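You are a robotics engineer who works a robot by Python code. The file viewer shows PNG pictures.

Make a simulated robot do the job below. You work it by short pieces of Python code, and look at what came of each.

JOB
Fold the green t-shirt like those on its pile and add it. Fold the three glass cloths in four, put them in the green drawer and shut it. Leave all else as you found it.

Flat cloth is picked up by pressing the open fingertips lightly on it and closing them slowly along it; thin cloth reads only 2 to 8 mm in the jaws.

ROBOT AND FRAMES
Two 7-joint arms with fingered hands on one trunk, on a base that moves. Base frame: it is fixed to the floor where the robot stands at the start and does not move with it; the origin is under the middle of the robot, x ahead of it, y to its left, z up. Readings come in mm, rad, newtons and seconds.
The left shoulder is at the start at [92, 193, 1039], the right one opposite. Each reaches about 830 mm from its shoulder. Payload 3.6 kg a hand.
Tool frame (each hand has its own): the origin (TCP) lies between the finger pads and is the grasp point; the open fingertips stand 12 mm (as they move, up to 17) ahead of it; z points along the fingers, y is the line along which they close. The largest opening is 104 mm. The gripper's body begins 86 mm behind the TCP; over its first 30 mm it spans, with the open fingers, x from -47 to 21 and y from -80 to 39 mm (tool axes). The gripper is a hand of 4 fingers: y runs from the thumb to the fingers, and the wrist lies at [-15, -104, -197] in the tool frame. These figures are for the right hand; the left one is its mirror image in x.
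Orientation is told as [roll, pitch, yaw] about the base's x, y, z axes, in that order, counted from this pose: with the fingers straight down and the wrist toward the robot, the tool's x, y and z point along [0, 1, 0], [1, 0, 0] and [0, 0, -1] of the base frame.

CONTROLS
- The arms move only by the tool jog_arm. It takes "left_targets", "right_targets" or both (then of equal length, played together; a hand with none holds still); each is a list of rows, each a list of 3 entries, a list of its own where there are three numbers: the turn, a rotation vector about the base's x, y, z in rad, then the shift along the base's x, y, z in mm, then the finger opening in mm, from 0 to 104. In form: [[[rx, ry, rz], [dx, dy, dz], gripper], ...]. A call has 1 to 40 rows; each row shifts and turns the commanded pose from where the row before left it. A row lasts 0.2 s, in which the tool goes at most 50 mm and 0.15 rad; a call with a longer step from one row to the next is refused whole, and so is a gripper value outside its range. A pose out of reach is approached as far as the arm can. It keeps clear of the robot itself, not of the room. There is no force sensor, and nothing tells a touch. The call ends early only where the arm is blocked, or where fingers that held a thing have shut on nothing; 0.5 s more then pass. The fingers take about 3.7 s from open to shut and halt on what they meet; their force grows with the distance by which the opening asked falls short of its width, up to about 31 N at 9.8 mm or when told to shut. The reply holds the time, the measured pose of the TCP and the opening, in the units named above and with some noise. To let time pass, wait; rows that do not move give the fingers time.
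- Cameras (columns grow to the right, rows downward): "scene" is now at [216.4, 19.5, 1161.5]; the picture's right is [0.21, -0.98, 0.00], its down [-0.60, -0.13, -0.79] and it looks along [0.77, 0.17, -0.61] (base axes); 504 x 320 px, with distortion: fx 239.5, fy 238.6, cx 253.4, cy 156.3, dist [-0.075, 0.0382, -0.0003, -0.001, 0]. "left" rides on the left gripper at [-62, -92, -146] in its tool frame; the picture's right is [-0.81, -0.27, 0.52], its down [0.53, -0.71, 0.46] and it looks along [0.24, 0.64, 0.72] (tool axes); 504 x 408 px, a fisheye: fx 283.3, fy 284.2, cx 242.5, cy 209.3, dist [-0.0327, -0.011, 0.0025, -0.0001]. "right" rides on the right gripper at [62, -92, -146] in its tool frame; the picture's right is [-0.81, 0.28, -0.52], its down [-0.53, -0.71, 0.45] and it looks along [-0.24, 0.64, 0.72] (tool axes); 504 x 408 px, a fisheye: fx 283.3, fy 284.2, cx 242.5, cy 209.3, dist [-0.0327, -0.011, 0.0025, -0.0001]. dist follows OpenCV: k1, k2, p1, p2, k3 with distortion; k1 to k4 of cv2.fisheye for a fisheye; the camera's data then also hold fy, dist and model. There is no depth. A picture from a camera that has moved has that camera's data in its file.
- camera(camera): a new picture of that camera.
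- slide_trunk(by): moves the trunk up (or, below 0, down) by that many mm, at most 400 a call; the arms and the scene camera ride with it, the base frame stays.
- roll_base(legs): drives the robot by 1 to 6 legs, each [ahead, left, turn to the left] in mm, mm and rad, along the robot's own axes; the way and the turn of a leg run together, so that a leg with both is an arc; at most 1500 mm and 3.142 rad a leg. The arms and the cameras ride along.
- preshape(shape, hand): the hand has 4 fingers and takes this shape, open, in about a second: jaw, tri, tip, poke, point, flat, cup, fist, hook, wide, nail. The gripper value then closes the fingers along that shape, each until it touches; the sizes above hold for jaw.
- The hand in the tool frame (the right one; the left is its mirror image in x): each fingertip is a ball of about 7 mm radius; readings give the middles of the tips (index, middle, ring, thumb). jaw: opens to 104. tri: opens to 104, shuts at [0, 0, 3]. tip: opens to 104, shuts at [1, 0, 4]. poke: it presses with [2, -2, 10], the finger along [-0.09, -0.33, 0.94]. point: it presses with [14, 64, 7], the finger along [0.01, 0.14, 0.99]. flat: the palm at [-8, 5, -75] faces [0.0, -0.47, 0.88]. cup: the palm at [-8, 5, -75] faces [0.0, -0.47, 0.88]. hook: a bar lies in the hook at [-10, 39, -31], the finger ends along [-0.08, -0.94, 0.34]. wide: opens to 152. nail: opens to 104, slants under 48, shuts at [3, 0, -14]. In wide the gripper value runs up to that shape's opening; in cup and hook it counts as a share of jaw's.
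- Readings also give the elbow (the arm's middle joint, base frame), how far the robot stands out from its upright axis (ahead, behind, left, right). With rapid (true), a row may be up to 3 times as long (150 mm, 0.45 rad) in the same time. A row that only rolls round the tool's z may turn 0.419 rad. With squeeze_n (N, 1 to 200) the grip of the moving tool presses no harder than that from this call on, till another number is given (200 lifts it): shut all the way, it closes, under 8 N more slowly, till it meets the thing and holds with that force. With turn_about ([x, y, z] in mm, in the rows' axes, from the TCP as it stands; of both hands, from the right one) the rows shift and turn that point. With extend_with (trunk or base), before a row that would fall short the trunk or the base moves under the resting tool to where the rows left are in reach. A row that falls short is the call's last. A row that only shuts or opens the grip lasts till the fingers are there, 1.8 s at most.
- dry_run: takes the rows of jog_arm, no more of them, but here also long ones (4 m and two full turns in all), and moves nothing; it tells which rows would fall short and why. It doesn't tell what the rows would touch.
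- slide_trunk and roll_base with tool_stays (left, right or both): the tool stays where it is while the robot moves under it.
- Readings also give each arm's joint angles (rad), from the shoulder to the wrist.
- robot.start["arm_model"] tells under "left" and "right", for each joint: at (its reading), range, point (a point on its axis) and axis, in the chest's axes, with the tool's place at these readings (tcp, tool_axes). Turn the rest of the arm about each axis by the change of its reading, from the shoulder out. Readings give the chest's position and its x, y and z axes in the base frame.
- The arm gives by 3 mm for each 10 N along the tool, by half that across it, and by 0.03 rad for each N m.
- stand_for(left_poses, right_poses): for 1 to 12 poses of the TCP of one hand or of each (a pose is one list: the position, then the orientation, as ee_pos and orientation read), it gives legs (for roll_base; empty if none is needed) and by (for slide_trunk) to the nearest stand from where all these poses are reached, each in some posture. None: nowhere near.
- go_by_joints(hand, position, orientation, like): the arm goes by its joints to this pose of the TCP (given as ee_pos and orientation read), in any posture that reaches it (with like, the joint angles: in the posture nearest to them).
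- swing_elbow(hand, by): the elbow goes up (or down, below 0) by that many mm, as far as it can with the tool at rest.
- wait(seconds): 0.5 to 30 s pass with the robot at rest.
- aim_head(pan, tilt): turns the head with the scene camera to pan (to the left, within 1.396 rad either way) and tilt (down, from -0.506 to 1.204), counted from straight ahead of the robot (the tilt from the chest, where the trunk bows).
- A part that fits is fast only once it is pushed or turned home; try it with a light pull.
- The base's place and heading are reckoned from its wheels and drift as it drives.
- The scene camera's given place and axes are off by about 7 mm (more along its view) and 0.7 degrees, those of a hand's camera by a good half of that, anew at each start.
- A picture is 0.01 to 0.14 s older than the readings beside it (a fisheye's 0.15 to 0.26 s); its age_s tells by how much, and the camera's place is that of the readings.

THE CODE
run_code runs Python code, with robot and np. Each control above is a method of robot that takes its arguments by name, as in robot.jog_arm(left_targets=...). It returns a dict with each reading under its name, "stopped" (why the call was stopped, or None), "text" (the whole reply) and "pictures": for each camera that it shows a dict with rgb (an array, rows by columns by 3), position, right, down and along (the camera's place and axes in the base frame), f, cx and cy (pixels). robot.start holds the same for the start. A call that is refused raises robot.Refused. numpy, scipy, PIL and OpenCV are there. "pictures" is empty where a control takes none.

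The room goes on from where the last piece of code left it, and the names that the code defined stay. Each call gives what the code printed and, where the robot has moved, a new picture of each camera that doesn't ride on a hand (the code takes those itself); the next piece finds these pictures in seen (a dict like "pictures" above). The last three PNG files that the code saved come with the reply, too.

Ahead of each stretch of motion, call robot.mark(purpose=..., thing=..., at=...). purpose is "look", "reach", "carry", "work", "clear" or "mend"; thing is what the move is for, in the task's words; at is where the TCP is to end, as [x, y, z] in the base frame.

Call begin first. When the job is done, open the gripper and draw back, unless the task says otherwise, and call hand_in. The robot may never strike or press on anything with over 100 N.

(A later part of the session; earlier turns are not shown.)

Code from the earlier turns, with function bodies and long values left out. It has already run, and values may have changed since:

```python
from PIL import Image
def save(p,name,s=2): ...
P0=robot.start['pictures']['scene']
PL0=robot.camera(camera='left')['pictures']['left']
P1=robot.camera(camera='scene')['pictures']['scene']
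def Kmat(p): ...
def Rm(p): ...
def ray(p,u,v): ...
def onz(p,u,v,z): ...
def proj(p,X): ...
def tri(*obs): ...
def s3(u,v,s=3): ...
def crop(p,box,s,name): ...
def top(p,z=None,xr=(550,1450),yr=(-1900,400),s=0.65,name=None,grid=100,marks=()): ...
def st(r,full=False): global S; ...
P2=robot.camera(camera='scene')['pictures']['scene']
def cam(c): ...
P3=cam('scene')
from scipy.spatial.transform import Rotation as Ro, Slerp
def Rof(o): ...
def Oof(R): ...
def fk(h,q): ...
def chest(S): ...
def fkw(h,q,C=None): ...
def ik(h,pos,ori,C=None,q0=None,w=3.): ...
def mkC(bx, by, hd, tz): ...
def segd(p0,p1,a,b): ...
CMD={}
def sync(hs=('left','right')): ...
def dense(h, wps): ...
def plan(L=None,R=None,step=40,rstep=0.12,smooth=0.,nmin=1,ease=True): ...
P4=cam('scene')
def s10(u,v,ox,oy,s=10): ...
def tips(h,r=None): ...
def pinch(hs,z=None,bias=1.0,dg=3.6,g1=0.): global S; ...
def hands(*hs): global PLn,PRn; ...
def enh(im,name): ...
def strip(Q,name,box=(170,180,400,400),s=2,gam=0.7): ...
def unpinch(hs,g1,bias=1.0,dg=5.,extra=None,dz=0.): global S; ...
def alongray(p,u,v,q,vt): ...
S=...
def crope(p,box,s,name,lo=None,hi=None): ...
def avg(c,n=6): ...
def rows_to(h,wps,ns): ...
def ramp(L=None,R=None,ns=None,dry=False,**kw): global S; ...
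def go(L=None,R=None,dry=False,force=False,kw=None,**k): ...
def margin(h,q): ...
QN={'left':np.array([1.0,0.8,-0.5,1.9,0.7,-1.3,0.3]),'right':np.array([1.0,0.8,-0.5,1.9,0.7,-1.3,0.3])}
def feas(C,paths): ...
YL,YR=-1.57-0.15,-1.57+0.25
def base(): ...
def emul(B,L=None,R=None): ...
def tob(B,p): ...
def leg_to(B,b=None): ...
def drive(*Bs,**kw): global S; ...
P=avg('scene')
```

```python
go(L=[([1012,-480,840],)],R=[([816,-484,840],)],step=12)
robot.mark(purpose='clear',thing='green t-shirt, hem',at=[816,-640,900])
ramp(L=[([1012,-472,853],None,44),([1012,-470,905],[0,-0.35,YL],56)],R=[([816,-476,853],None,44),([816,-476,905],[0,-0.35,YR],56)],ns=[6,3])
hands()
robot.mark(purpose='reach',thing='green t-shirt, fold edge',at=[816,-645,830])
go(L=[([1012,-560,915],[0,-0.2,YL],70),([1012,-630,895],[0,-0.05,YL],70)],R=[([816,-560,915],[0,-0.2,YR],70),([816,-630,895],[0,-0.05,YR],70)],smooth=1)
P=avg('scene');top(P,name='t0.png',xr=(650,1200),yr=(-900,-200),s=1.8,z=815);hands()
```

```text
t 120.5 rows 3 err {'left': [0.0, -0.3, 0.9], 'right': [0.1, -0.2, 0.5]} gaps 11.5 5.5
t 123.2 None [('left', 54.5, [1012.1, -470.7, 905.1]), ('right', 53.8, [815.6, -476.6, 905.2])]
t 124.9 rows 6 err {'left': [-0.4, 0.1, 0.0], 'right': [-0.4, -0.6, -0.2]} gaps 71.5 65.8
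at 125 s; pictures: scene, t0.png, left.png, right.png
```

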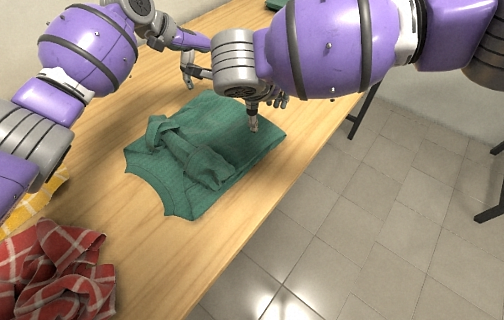

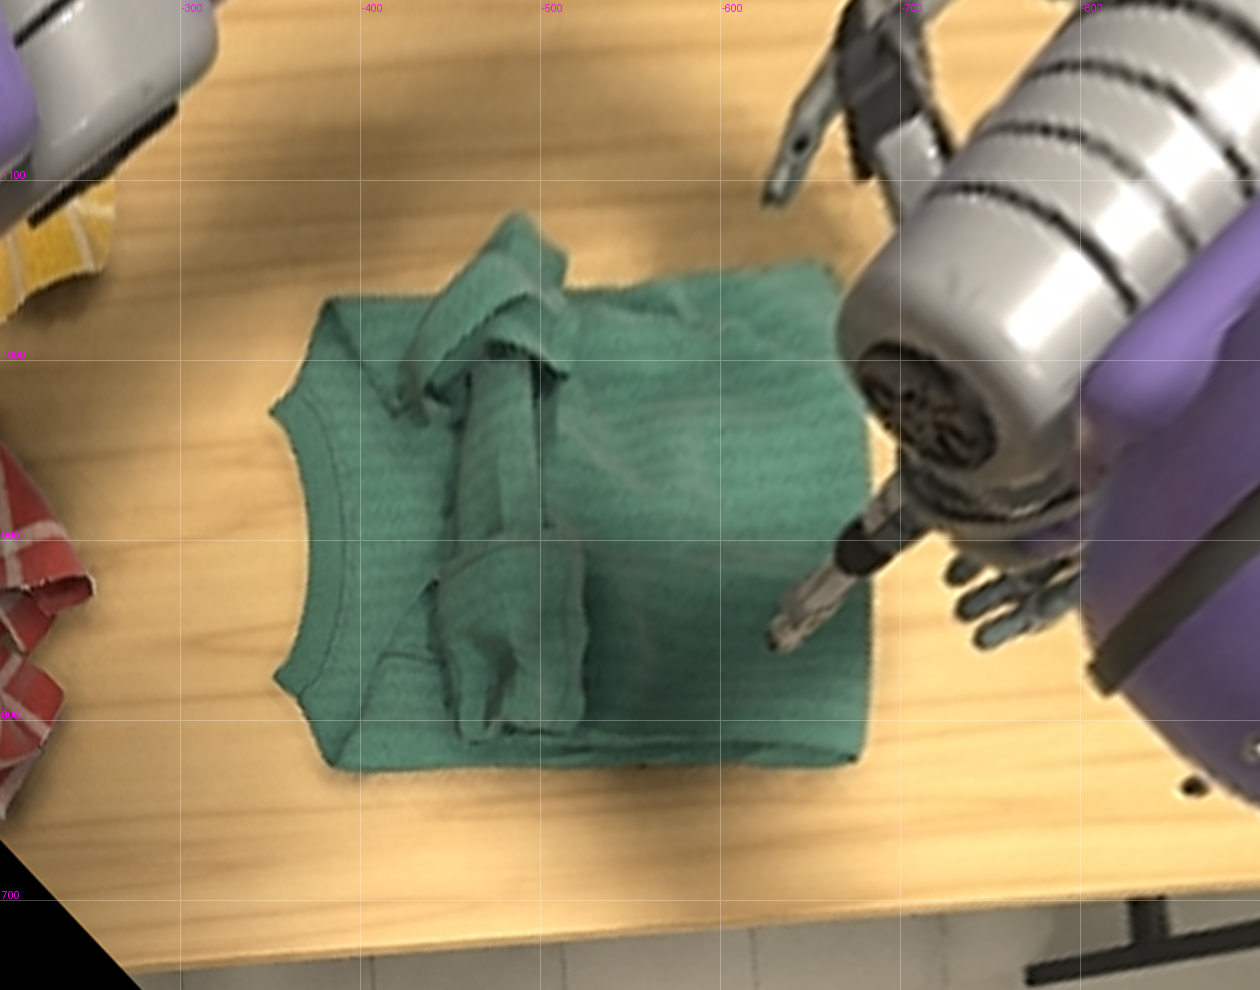

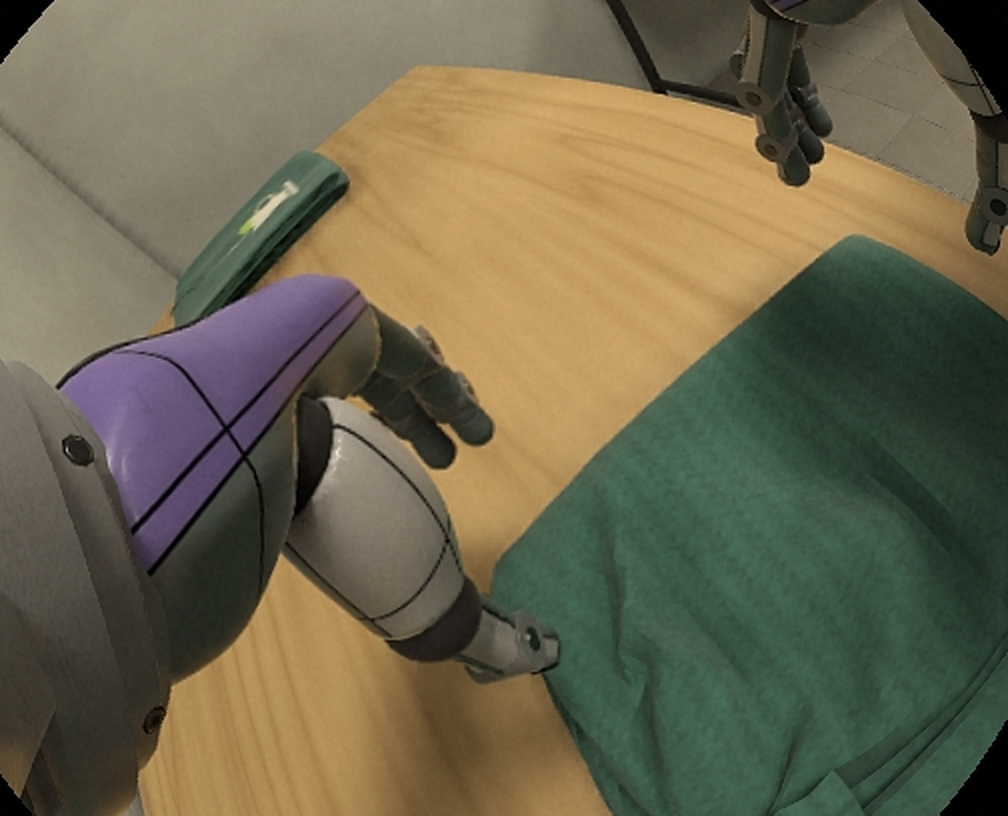

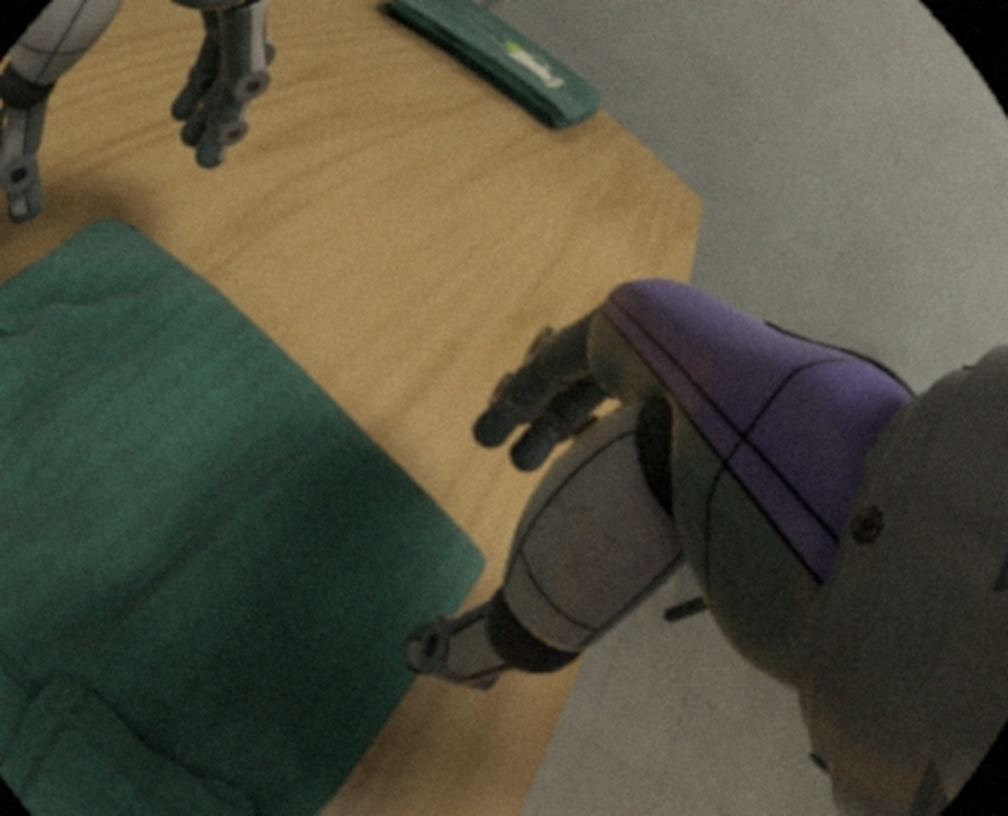

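```python
print(tri((PLn,*s3(858,236,2)),(PRn,*s3(484,563,2))),tri((PLn,*s3(497,570,2)),(PRn,*s3(108,220,2))))
top(PLn,name='t0.png',xr=(740,1100),yr=(-740,-520),s=3,grid=20,z=812,marks=np.vstack([tips('left'),tips('right')]));
top(PRn,name='t1.png',xr=(740,1100),yr=(-740,-520),s=3,grid=20,z=812,marks=np.vstack([tips('left'),tips('right')]));
Image.fromarray(np.hstack([np.array(Image.open('t0.png')),np.array(Image.open('t1.png'))])).save('c1.png')
```

```text
(array([ 785.3, -677. ,  812.4]), [0.1, 0.1]) (array([1032.7, -641.8,  843. ]), [2.3, 2.3])
at 125 s; pictures: t0.png, t1.png, c1.png
```

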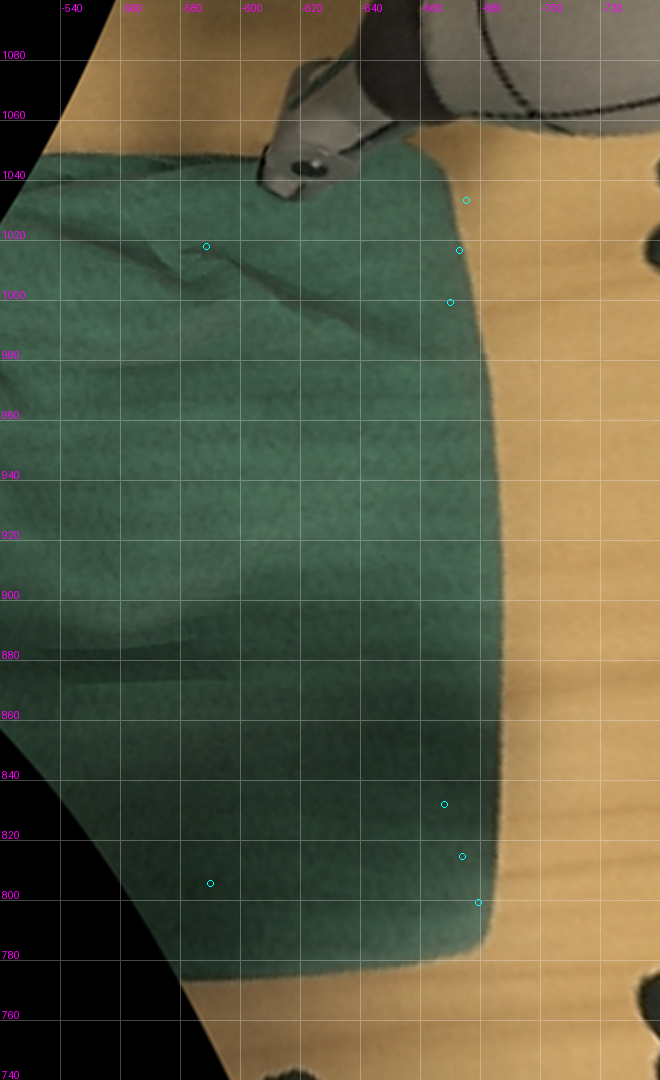

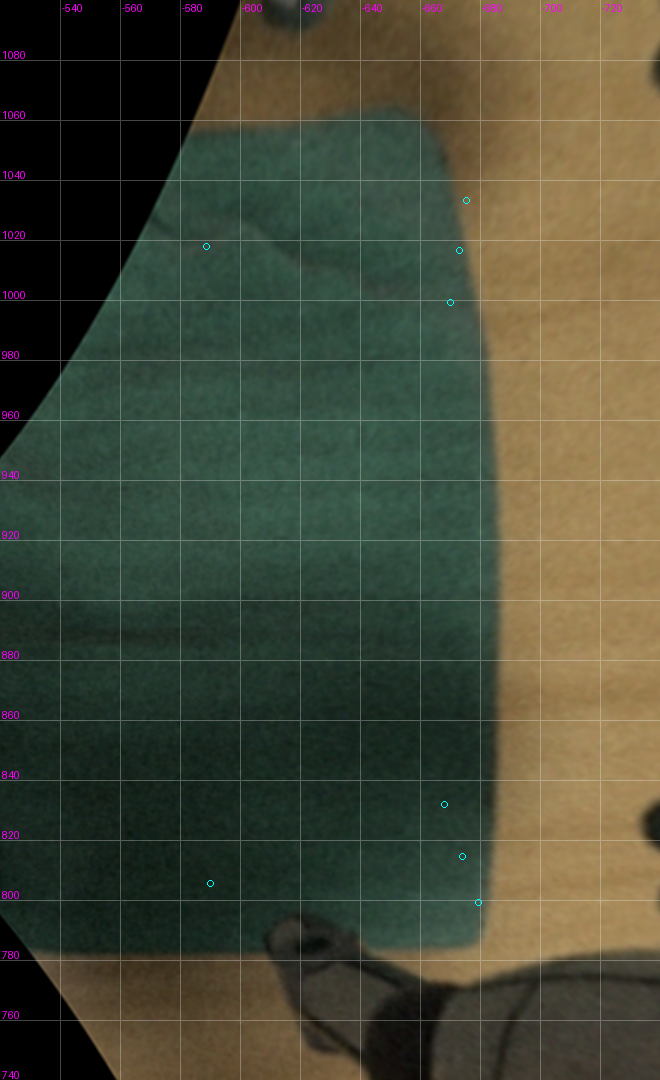

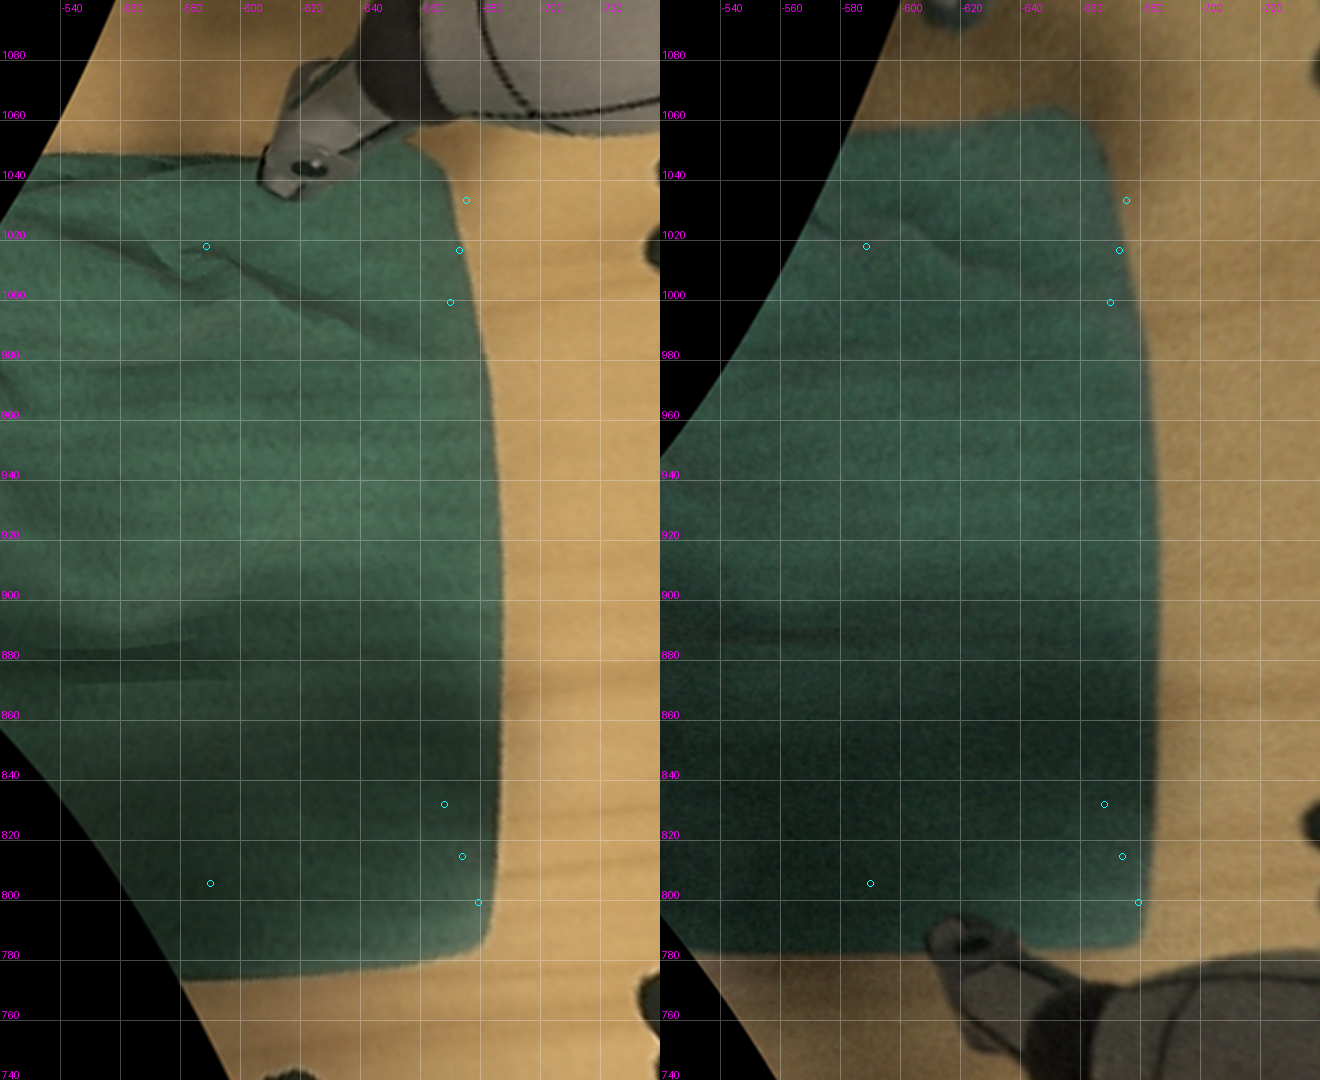

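```python
Lw=[([1008,-652,850],[0,0.13,YL+0.1],48),([1008,-652,816],)];Rw=[([822,-662,850],[0,0.13,YR-0.1],48),([822,-662,816],)]
go(L=Lw,R=Rw,dry=True)
```

```text
rows 4 every row is in reach
left fingertips at the last pose, as now bent (base frame): [[1000.0, -694.0, 806.0], [1017.0, -694.0, 806.0], [1034.0, -696.0, 810.0], [1010.0, -611.0, 818.0]]
right fingertips at the last pose, as now bent (base frame): [[834.0, -702.0, 807.0], [818.0, -706.0, 806.0], [801.0, -710.0, 810.0], [816.0, -622.0, 818.0]]
at 125 s; pictures: scene
```

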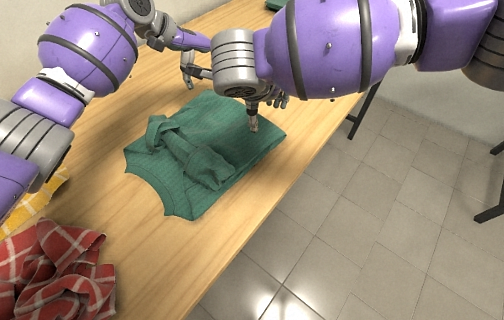

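```python
go(L=Lw[:1],R=Rw[:1],step=18,nmin=5)
go(L=[([1008,-652,815],)],R=[([822,-662,815],)],step=12)
print(tips('left'),tips('right'))
pinch(['left','right'],bias=-1,z=813.5)
print(S['left_fingertips'],S['right_fingertips'])
Q=[cam('left')]
robot.mark(purpose='carry',thing='folded green t-shirt',at=[1010,-1470,870])
go(L=[(CMD['left'][0]+[0,5,50],[0,0.0,YL+0.1])],R=[(CMD['right'][0]+[0,5,50],[0,0.0,YR-0.1])],step=15)
print(S['left_fingertips'],S['right_fingertips'])
hands()
```

```text
t 126.6 rows 5 err {'left': [0.3, -0.1, -0.1], 'right': [0.0, -0.8, 0.0]} gaps 47.8 48.0
t 127.8 rows 4 err {'left': [-0.2, -0.6, 1.2], 'right': [-0.1, -1.1, 1.5]} gaps 47.8 48.0
[[1000.7 -682.3  807.8]
 [1018.  -682.8  808.4]
 [1034.8 -685.4  812.6]
 [1009.9 -619.5  817.4]] [[ 832.7 -692.3  808.6]
 [ 815.7 -695.1  808.9]
 [ 799.1 -699.2  811.8]
 [ 817.  -631.3  817.8]]
t 131.2 None [('left', 12.5, [1008.8, -631.8, 816.4]), ('right', 12.8, [819.1, -642.0, 816.9])]
[[-6.2, 13.1, 3.6], [11.1, 12.3, 2.4], [28.3, 9.8, -0.5], [-1.8, -6.3, 0.2]] [[6.2, 14.3, 3.6], [-10.5, 13.7, 4.3], [-27.5, 11.0, 0.4], [1.6, -9.7, 1.4]]
t 132.7 rows 5 err {'left': [0.2, -0.9, 0.2], 'right': [-0.7, -1.1, 0.1]} gaps 11.5 11.0
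[[-5.7, 12.3, 3.3], [11.1, 12.3, 2.4], [27.2, 8.7, 1.8], [-2.1, -5.3, 1.1]] [[6.2, 14.3, 3.6], [-10.5, 13.7, 4.3], [-27.2, 9.4, 0.6], [1.7, -8.8, 2.0]]
at 133 s; pictures: scene, left.png, right.png
```

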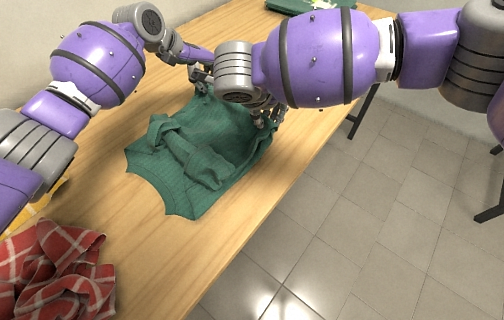

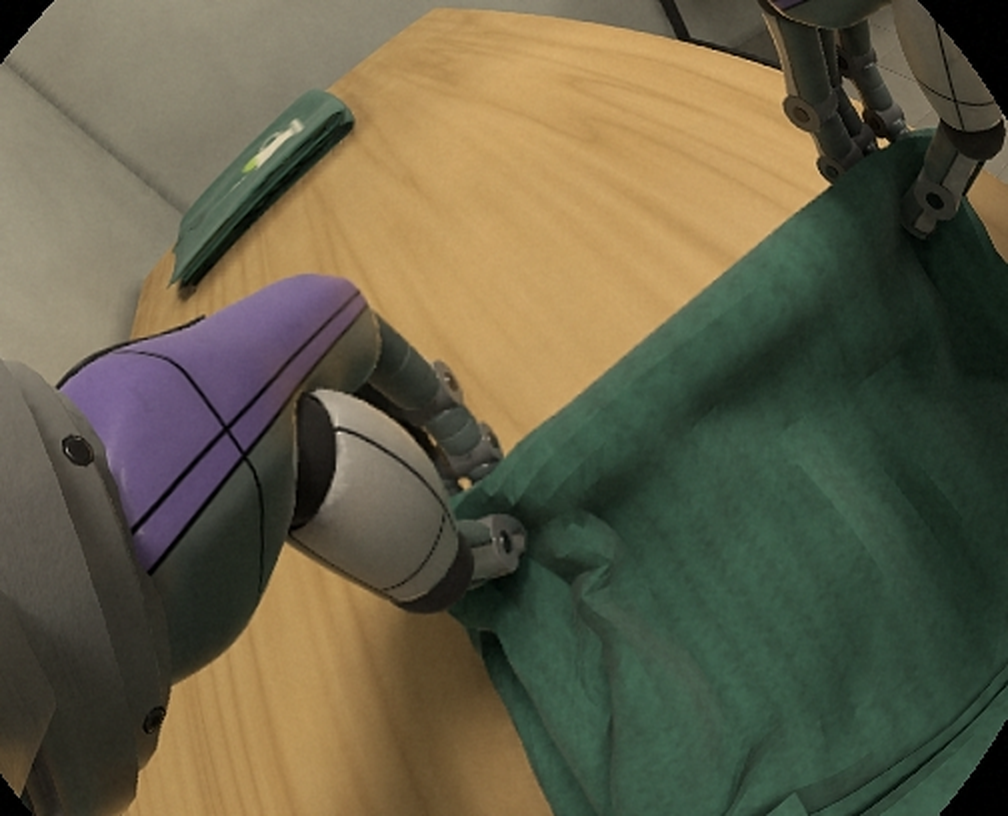

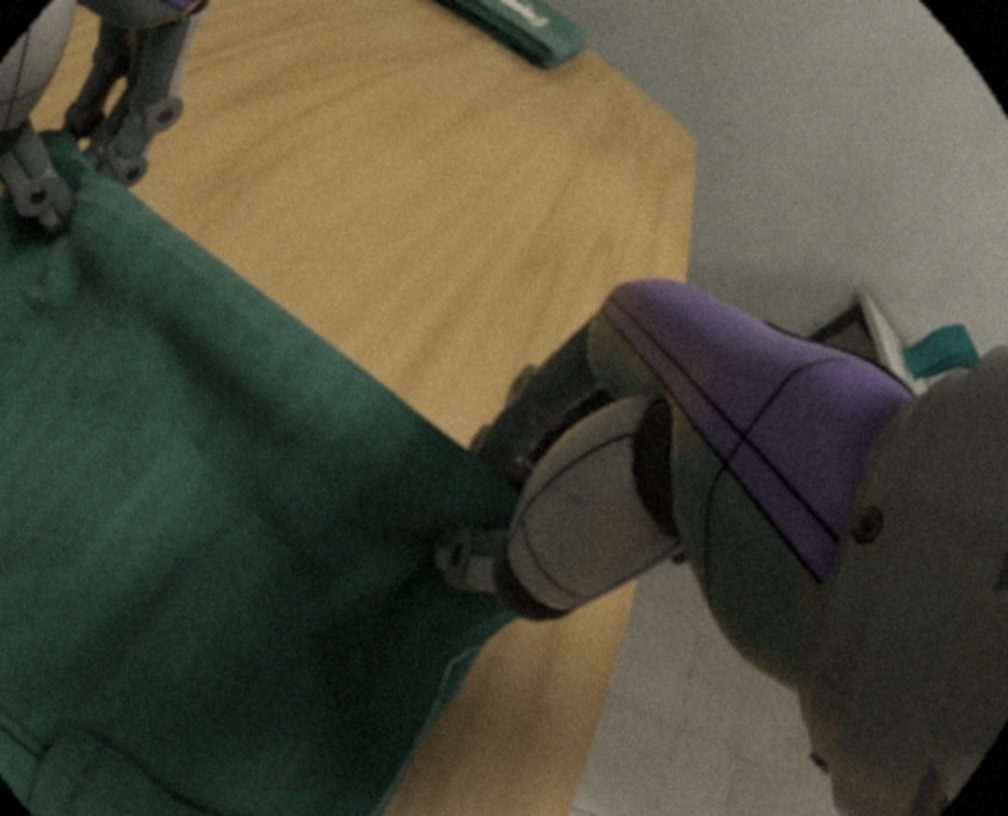

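```python
def tri2(*obs):
    A=np.zeros((2,2));b=np.zeros(2)
    for p,u,v in obs:
        d=ray(p,u,v)[:2];d/=np.linalg.norm(d);M=np.eye(2)-np.outer(d,d);A+=M;b+=M@np.array(p['position'])[:2]
    return np.linalg.solve(A,b).round()
print('right corner',tri2((P1,*s3(1105,250)),(P2,*s3(1022,170)),(P4,*s3(890,250))))
# back wall plane from the notice corner
print('notice',tri((P1,*s3(762,240)),(P2,*s3(353,143)),(P4,*s3(207,249))))
print('floor/wall right',[onz(P4,*s3(u,v),0).round() for u,v in((1060,700),(1200,700))],[onz(P2,*s3(u,v),0).round() for u,v in((1070,615),(1200,680))])
print('left wall',[onz(P0,*s3(u,v),0).round() for u,v in((520,945),(600,730))],tri2((P0,*s3(625,100)),(PL0,*s3(200,175,2))))
top(P2,z=0,xr=(0,1800),yr=(-2600,-800),s=0.5,name='t0.png');top(P3,z=0,xr=(-200,1600),yr=(-2400,800),s=0.4,name='t1.png');
```

```text
right corner [ 1509. -2012.]
notice (array([1459.8, -817.4, 1140.5]), [2.2, 1.4, 0.8])
floor/wall right [array([  942., -2108.,     0.]), array([  717., -2366.,     0.])] [array([ 1138., -2059.,     0.]), array([  844., -2148.,     0.])]
left wall [array([505., 437.,  -0.]), array([861., 456.,   0.])] [3007. 1146.]
at 133 s; pictures: t0.png, t1.png
```

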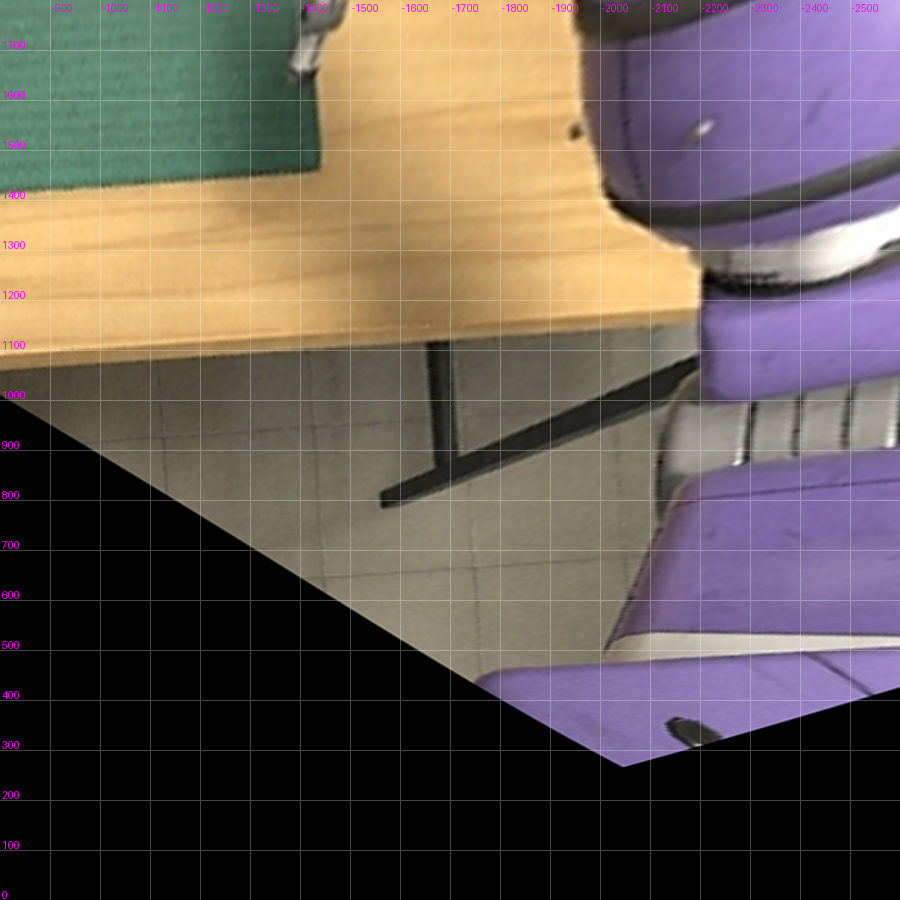

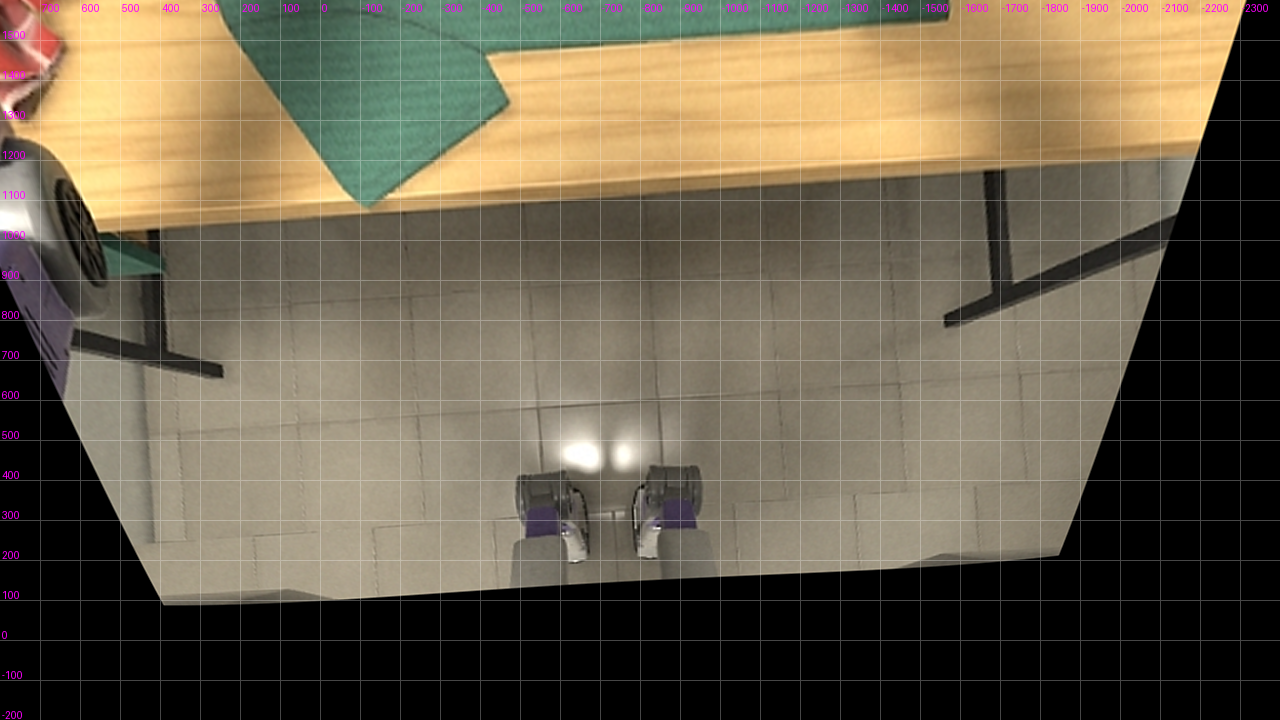

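```python
P=cam('scene');print('other table leg',onz(P,476,222,0).round())
print(CMD['left'][0],CMD['right'][0])
def pair(c,yaw,pitch,w=190,toe=0.08,dyl=0):
    u=np.array([-np.sin(yaw),np.cos(yaw),0]);c=np.array(c,float)
    return (c+u*w/2,[0,pitch,yaw-toe]),(c-u*w/2,[0,pitch,yaw+toe])
def pairs(lst,**k):
    ps=[pair(*a,**k) for a in lst];return dict(L=[p[0] for p in ps],R=[p[1] for p in ps])
b=base()
W=pairs([([913,-615,950],-1.53,-0.25),([913,-610,1040],-1.53,-0.5)]);go(**W,dry=True)
W2=pairs([([913,-615,950],-1.53,-0.25),([913,-610,1040],-1.53,-0.5),(tob(b,[630,0,1040]),b[2],-0.9)]);go(**W2,dry=True)
for tz in (120,260):
  C=mkC(0,0,0,tz)
  print(tz,[(x,z,p,round(ik('left',np.array([x,95,z]),[0,p,-0.08],C,QN['left'])[1])) for x,z,p in((630,1180,-0.9),(850,1170,-1.1),(830,1130,-1.1),(760,1040,-0.9),(650,930,-0.6),(530,865,-0.4),(530,865,0.0))])
```

```text
other table leg [  -32. -1513.     0.]
[1009.09729808 -624.71685839  863.5       ] [ 818.64844834 -634.94303818  863.5       ]
rows 6 every row is in reach
left fingertips at the last pose, as now bent (base frame): [[1002.0, -619.0, 1042.0], [1019.0, -620.0, 1043.0], [1035.0, -617.0, 1043.0], [1006.0, -602.0, 1036.0]]
right fingertips at the last pose, as now bent (base frame): [[826.0, -628.0, 1043.0], [809.0, -630.0, 1043.0], [791.0, -627.0, 1043.0], [819.0, -608.0, 1034.0]]
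rows 13 every row is in reach
left fingertips at the last pose, as now bent (base frame): [[960.0, -624.0, 1047.0], [973.0, -613.0, 1047.0], [984.0, -600.0, 1046.0], [955.0, -611.0, 1035.0]]
right fingertips at the last pose, as now bent (base frame): [[831.0, -744.0, 1048.0], [819.0, -756.0, 1048.0], [804.0, -766.0, 1046.0], [817.0, -737.0, 1032.0]]
120 [(630, 1180, -0.9, 0), (850, 1170, -1.1, 0), (830, 1130, -1.1, 0), (760, 1040, -0.9, 0), (650, 930, -0.6, 0), (530, 865, -0.4, 0), (530, 865, 0.0, 0)]
260 [(630, 1180, -0.9, 0), (850, 1170, -1.1, 0), (830, 1130, -1.1, 0), (760, 1040, -0.9, 0), (650, 930, -0.6, 0), (530, 865, -0.4, 0), (530, 865, 0.0, 0)]
at 133 s; pictures: scene
```

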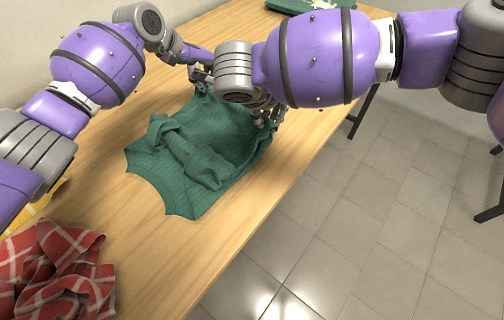

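```python
go(**pairs([([913,-615,950],-1.53,-0.25),([913,-605,1040],-1.53,-0.5)]),step=30,smooth=1)
S=robot.slide_trunk(by=135);sync();st(S)
b=base()
go(**pairs([(tob(b,[630,0,1178]),b[2],-0.75)]),step=30,rstep=0.1)
robot.aim_head(pan=0,tilt=0.7)
P=avg('scene');save(P,'s1.png',3);hands('left')
```

```text
t 134.7 rows 7 err {'left': [0.7, -0.9, -0.2], 'right': [-0.5, -1.3, 0.0]} gaps 10.0 11.0
t 137.1 stopped None
left [1008.3, -603.0, 1172.6] [-0.003, -0.503, -1.611] gap 9.0 q [1.211, 0.445, -0.414, 1.175, 1.286, -1.077, -0.592] elb [877.0, -201.0, 1180.0]
right [817.9, -610.6, 1173.1] [-0.005, -0.497, -1.447] gap 11.0 q [1.838, 0.089, -1.695, 1.599, 0.634, -2.011, 1.932] elb [538.0, -583.0, 1328.0]
base [460.9, -212.6, -0.825] out [700.0, 260.0, 400.0, 260.0] chest [454.7, -209.4, 1305.9] [0.6674, -0.7244, -0.1725] trunk [-524.0, 12.0]
t 139.9 rows 9 err {'left': [-0.9, 0.8, 2.4], 'right': [-0.3, 0.2, 1.3]} gaps 9.0 11.0
at 142 s; pictures: scene, s1.png, left.png
```

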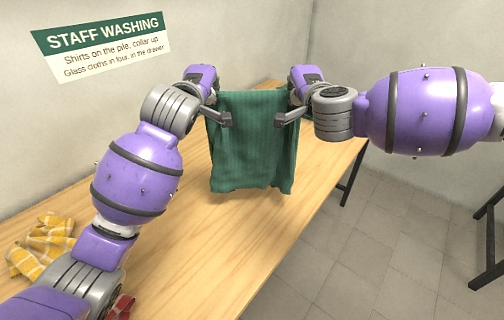

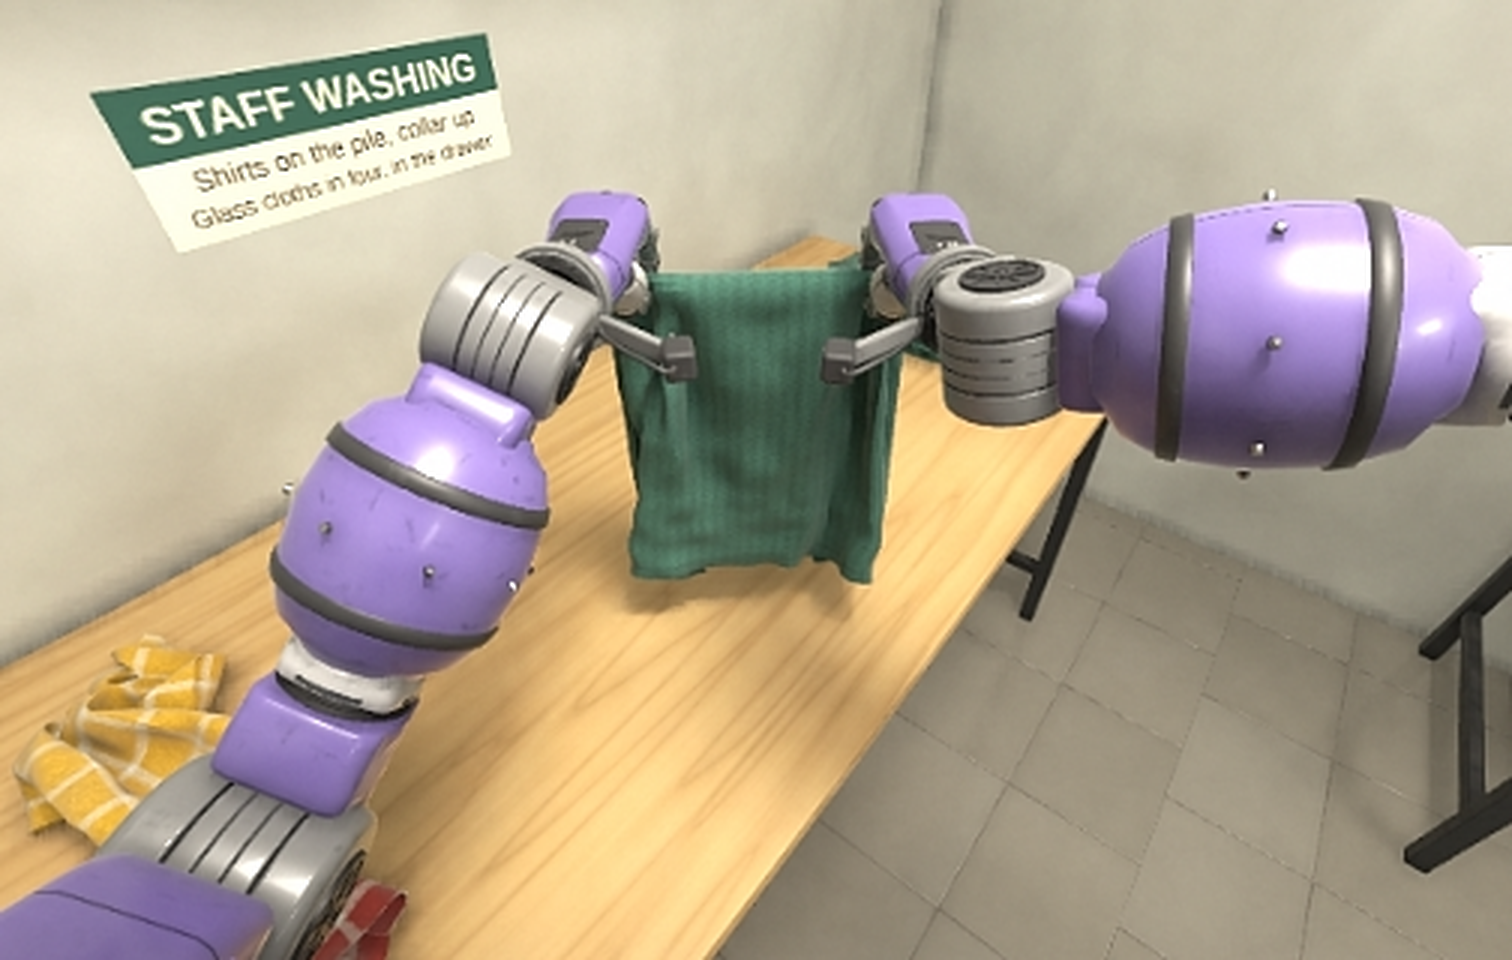

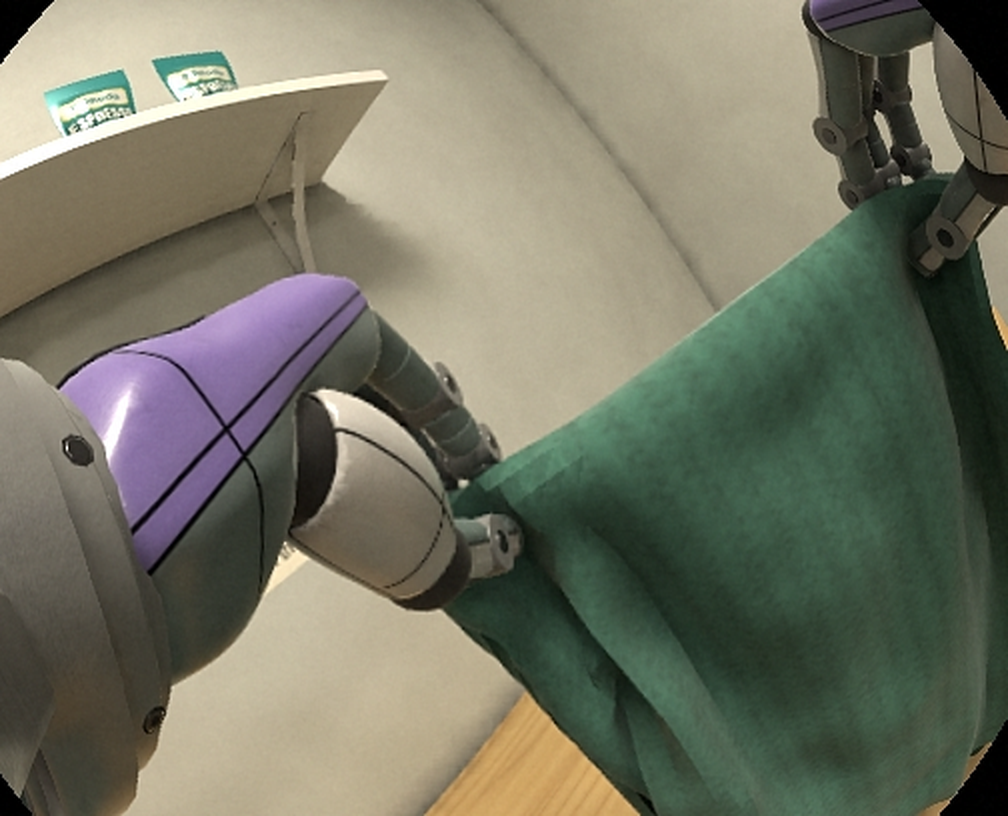

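```python
st(S)
b=base()
def onplane(p,u,v,P0_,n):
    d=ray(p,u,v);o=np.array(p['position']);return o+d*np.dot(np.array(P0_)-o,n)/np.dot(d,n)
def rel(X,b=None):
    b=base() if b is None else b
    return Ro.from_euler('z',-b[2]).as_matrix()@(np.array(X,float)-[b[0],b[1],0])
n=np.array([np.cos(b[2]),np.sin(b[2]),0])
for rx in (630,655): print(rx,[rel(onplane(P,*s3(u,v),tob(b,[rx,0,0]),n)).round() for u,v in((633,577),(750,567),(872,582))])
PY=0.09
def lay(cx,cy,yaw=PY):
    u=np.array([np.cos(yaw),np.sin(yaw),0]);c=np.array([cx,cy,0.])
    return [(c+u*s+[0,0,z],yaw,p) for s,z,p in((170,1180,-0.9),(165,1150,-0.9),(110,1105,-0.85),(30,1030,-0.8),(-60,945,-0.7),(-120,880,-0.6),(-138,858,-0.5))]
for B in([520,-1400,0.09],[560,-1400,0.09]):
    W=pairs(lay(1160,-1362))
    print(B,emul(B,**W))
```

```text
t 139.9 stopped None
left [957.3, -610.1, 1180.4] [0.0, -0.745, -0.909] gap 9.0 q [0.838, 0.218, -0.403, 1.815, -0.044, -1.038, 0.447] elb [793.0, -210.0, 1079.0]
right [818.3, -739.6, 1179.3] [0.005, -0.749, -0.749] gap 11.0 q [1.862, 0.663, -1.892, 1.806, 0.084, -1.018, 1.775] elb [378.0, -662.0, 1326.0]
base [460.8, -212.5, -0.825] out [660.0, 260.0, 310.0, 430.0] chest [453.7, -208.6, 1306.5] [0.6679, -0.7248, -0.1691] trunk [-524.0, 12.0]
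630 [array([630., 138., 834.]), array([630.,   9., 851.]), array([ 630., -125.,  826.])]
655 [array([655., 144., 806.]), array([655.,  10., 823.]), array([ 655., -131.,  797.])]
[520, -1400, 0.09] every row is in reach
[560, -1400, 0.09] every row is in reach
at 142 s; pictures: scene
```

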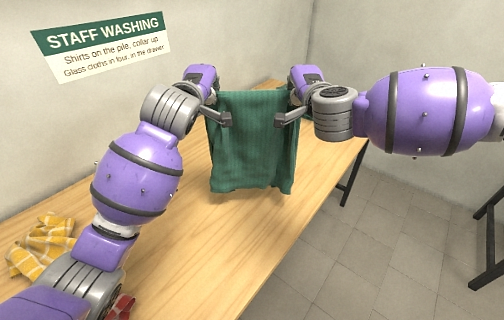

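```python
go(**pairs([(tob(b,[630,0,1225]),b[2],-0.85)]),step=25)
drive([530,-1405,0.09])
robot.aim_head(pan=0,tilt=0.75)
P=avg('scene');save(P,'s1.png',3);top(P,name='t0.png',xr=(700,1500),yr=(-1750,-1000),s=1.3,z=832,grid=50);st(S)
```

```text
t 143.2 rows 3 err {'left': [0.0, 0.7, 2.5], 'right': [-0.1, 0.1, 1.5]} gaps 9.0 11.0
t 153.8 stopped None base [514.6, -1404.4, 0.113] [1129.2, -1235.7, 1227.2] [1151.7, -1424.2, 1226.7] gaps 8.5 10.0
t 153.8 stopped None
left [1129.2, -1235.7, 1227.2] [0.002, -0.843, 0.035] gap 8.5 q [0.881, 0.208, -0.387, 1.854, -0.07, -1.031, 0.445] elb [719.0, -1134.0, 1087.1]
right [1151.7, -1424.2, 1226.7] [0.007, -0.85, 0.189] gap 10.0 q [1.911, 0.681, -1.864, 1.845, 0.04, -1.052, 1.778] elb [824.0, -1739.0, 1337.0]
base [514.6, -1404.4, 0.113] out [660.0, 260.0, 310.0, 440.0] chest [507.9, -1405.2, 1306.0] [0.9788, 0.1106, -0.1722] trunk [-524.0, 12.0]
at 155 s; pictures: scene, s1.png, t0.png
```

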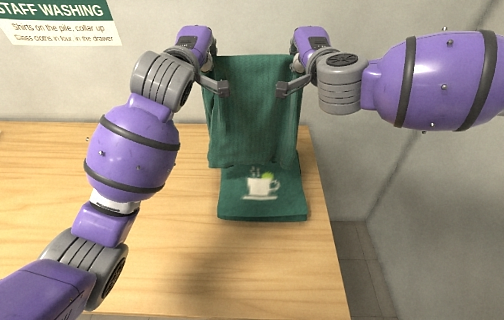

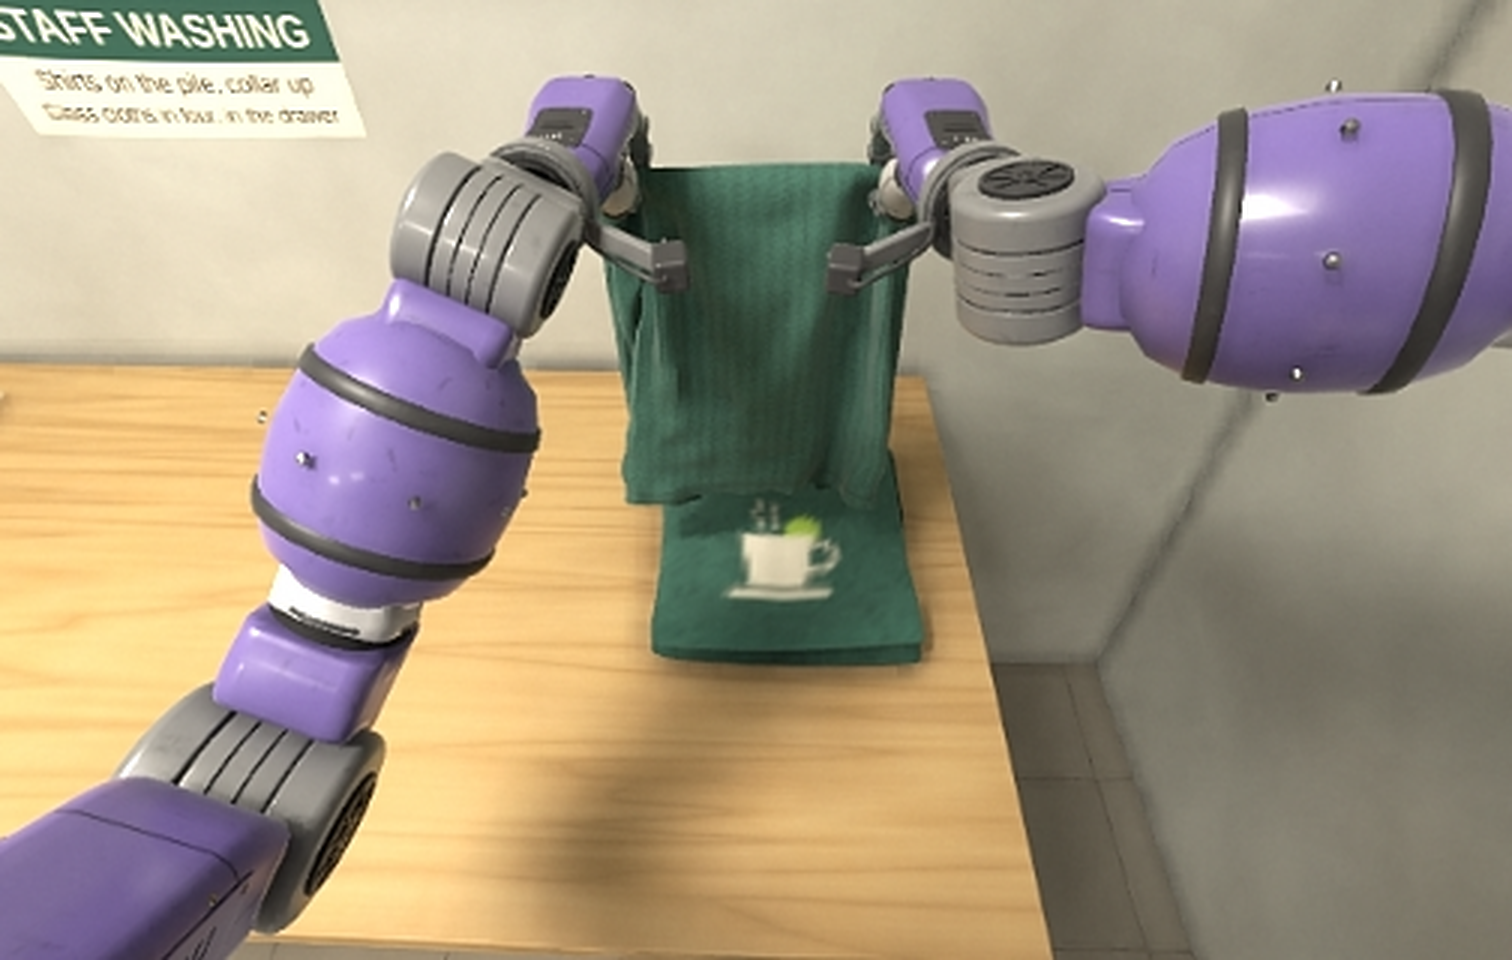

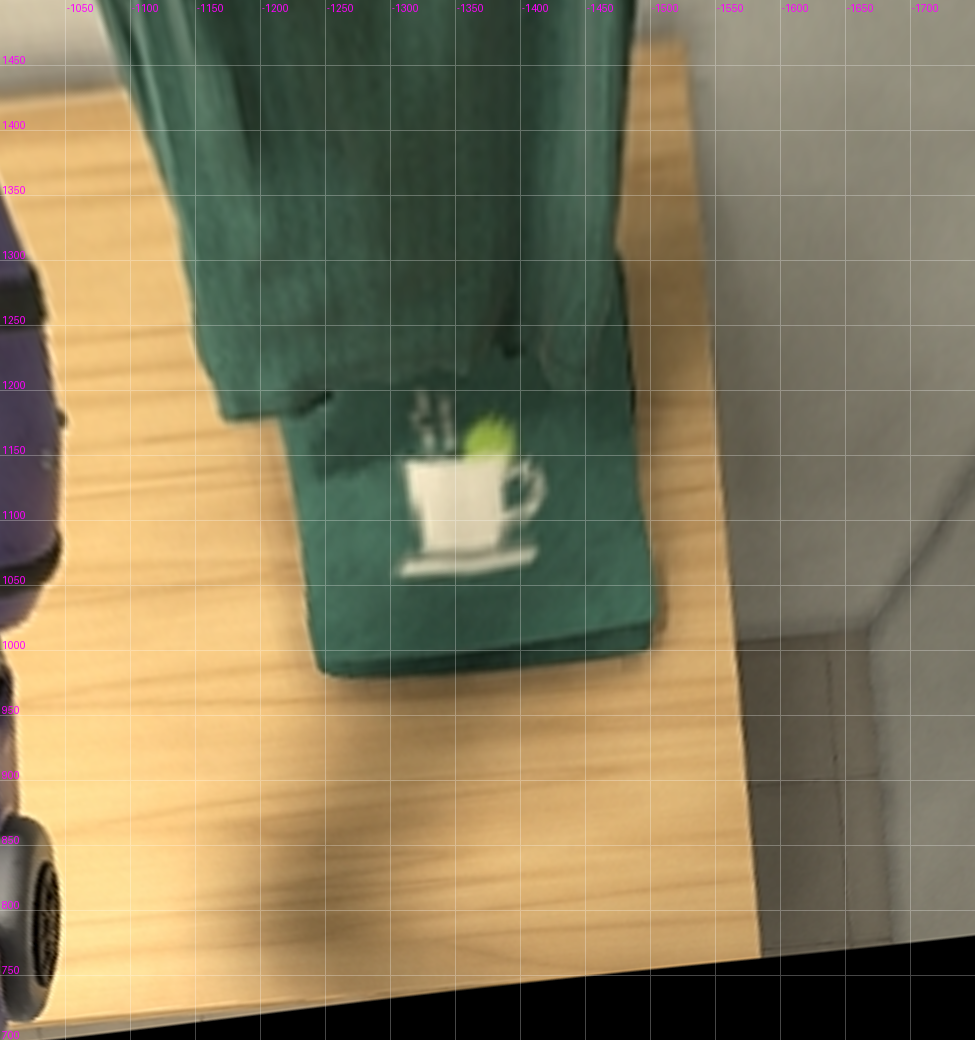

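```python
PY=0.108;PC=np.array([1007,-1377,0.]);PU=np.array([np.cos(PY),np.sin(PY),0])
def L_(s,z,p): return (PC+PU*s+[0,0,z],PY,p)
drive([572,-1418,0.11])
go(**pairs([L_(300,1222,-0.95),L_(345,1200,-1.0)]),step=30,smooth=1)
P=avg('scene',3);save(P,'s1.png',3)
```

```text
t 158.5 stopped stopped in leg 1: the robot was blocked (the scanner: something stands in the base's way); the commanded pose is now the measured one base [557.7, -1414.1, 0.113] [1173.8, -1247.5, 1227.2] [1196.0, -1435.8, 1226.7] gaps 8.5 10.0
time_s: 158.5
left_ee_pos: [1173.8, -1247.5, 1227.2]
left_orientation: [0.002, -0.843, 0.035]
left_finger_gap: 8.5
left_shape: jaw
left_fingertips: [[-6.3, 12.1, 4.3], [10.8, 11.7, 3.6], [26.8, 8.0, 1.3], [0.0, -6.1, 1.4]]
left_joint angles: [0.881, 0.208, -0.387, 1.854, -0.07, -1.031, 0.445]
left_elbow: [764.0, -1145.0, 1087.0]
right_ee_pos: [1196.0, -1435.8, 1226.7]
right_orientation: [0.007, -0.85, 0.187]
right_finger_gap: 10.0
right_shape: jaw
right_fingertips: [[4.9, 12.5, 3.7], [-11.5, 10.6, 3.4], [-27.7, 6.8, 0.0], [5.2, -8.5, 2.0]]
right_joint angles: [1.909, 0.681, -1.864, 1.845, 0.04, -1.052, 1.78]
right_elbow: [869.0, -1750.0, 1337.0]
trunk travel left (down, up): [-524.0, 12.0]
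robot x, y, heading: [557.7, -1414.1, 0.113]
stands out: [660.0, 260.0, 310.0, 440.0]
chest position: [552.1, -1416.1, 1306.0]
chest axes: [[0.979, 0.1094, -0.1718], [-0.1111, 0.9938, 0.0], [0.1707, 0.0191, 0.9851]]
head pan, tilt: [0.002, 0.75]
stopped in leg 1: the robot was blocked (the scanner: something stands in the base's way); the commanded pose is now the measured one
t 160.8 rows 7 err {'left': [0.6, 0.6, 0.7], 'right': [0.5, -0.3, 0.0]} gaps 8.5 10.0
at 162 s; pictures: scene, s1.png
```

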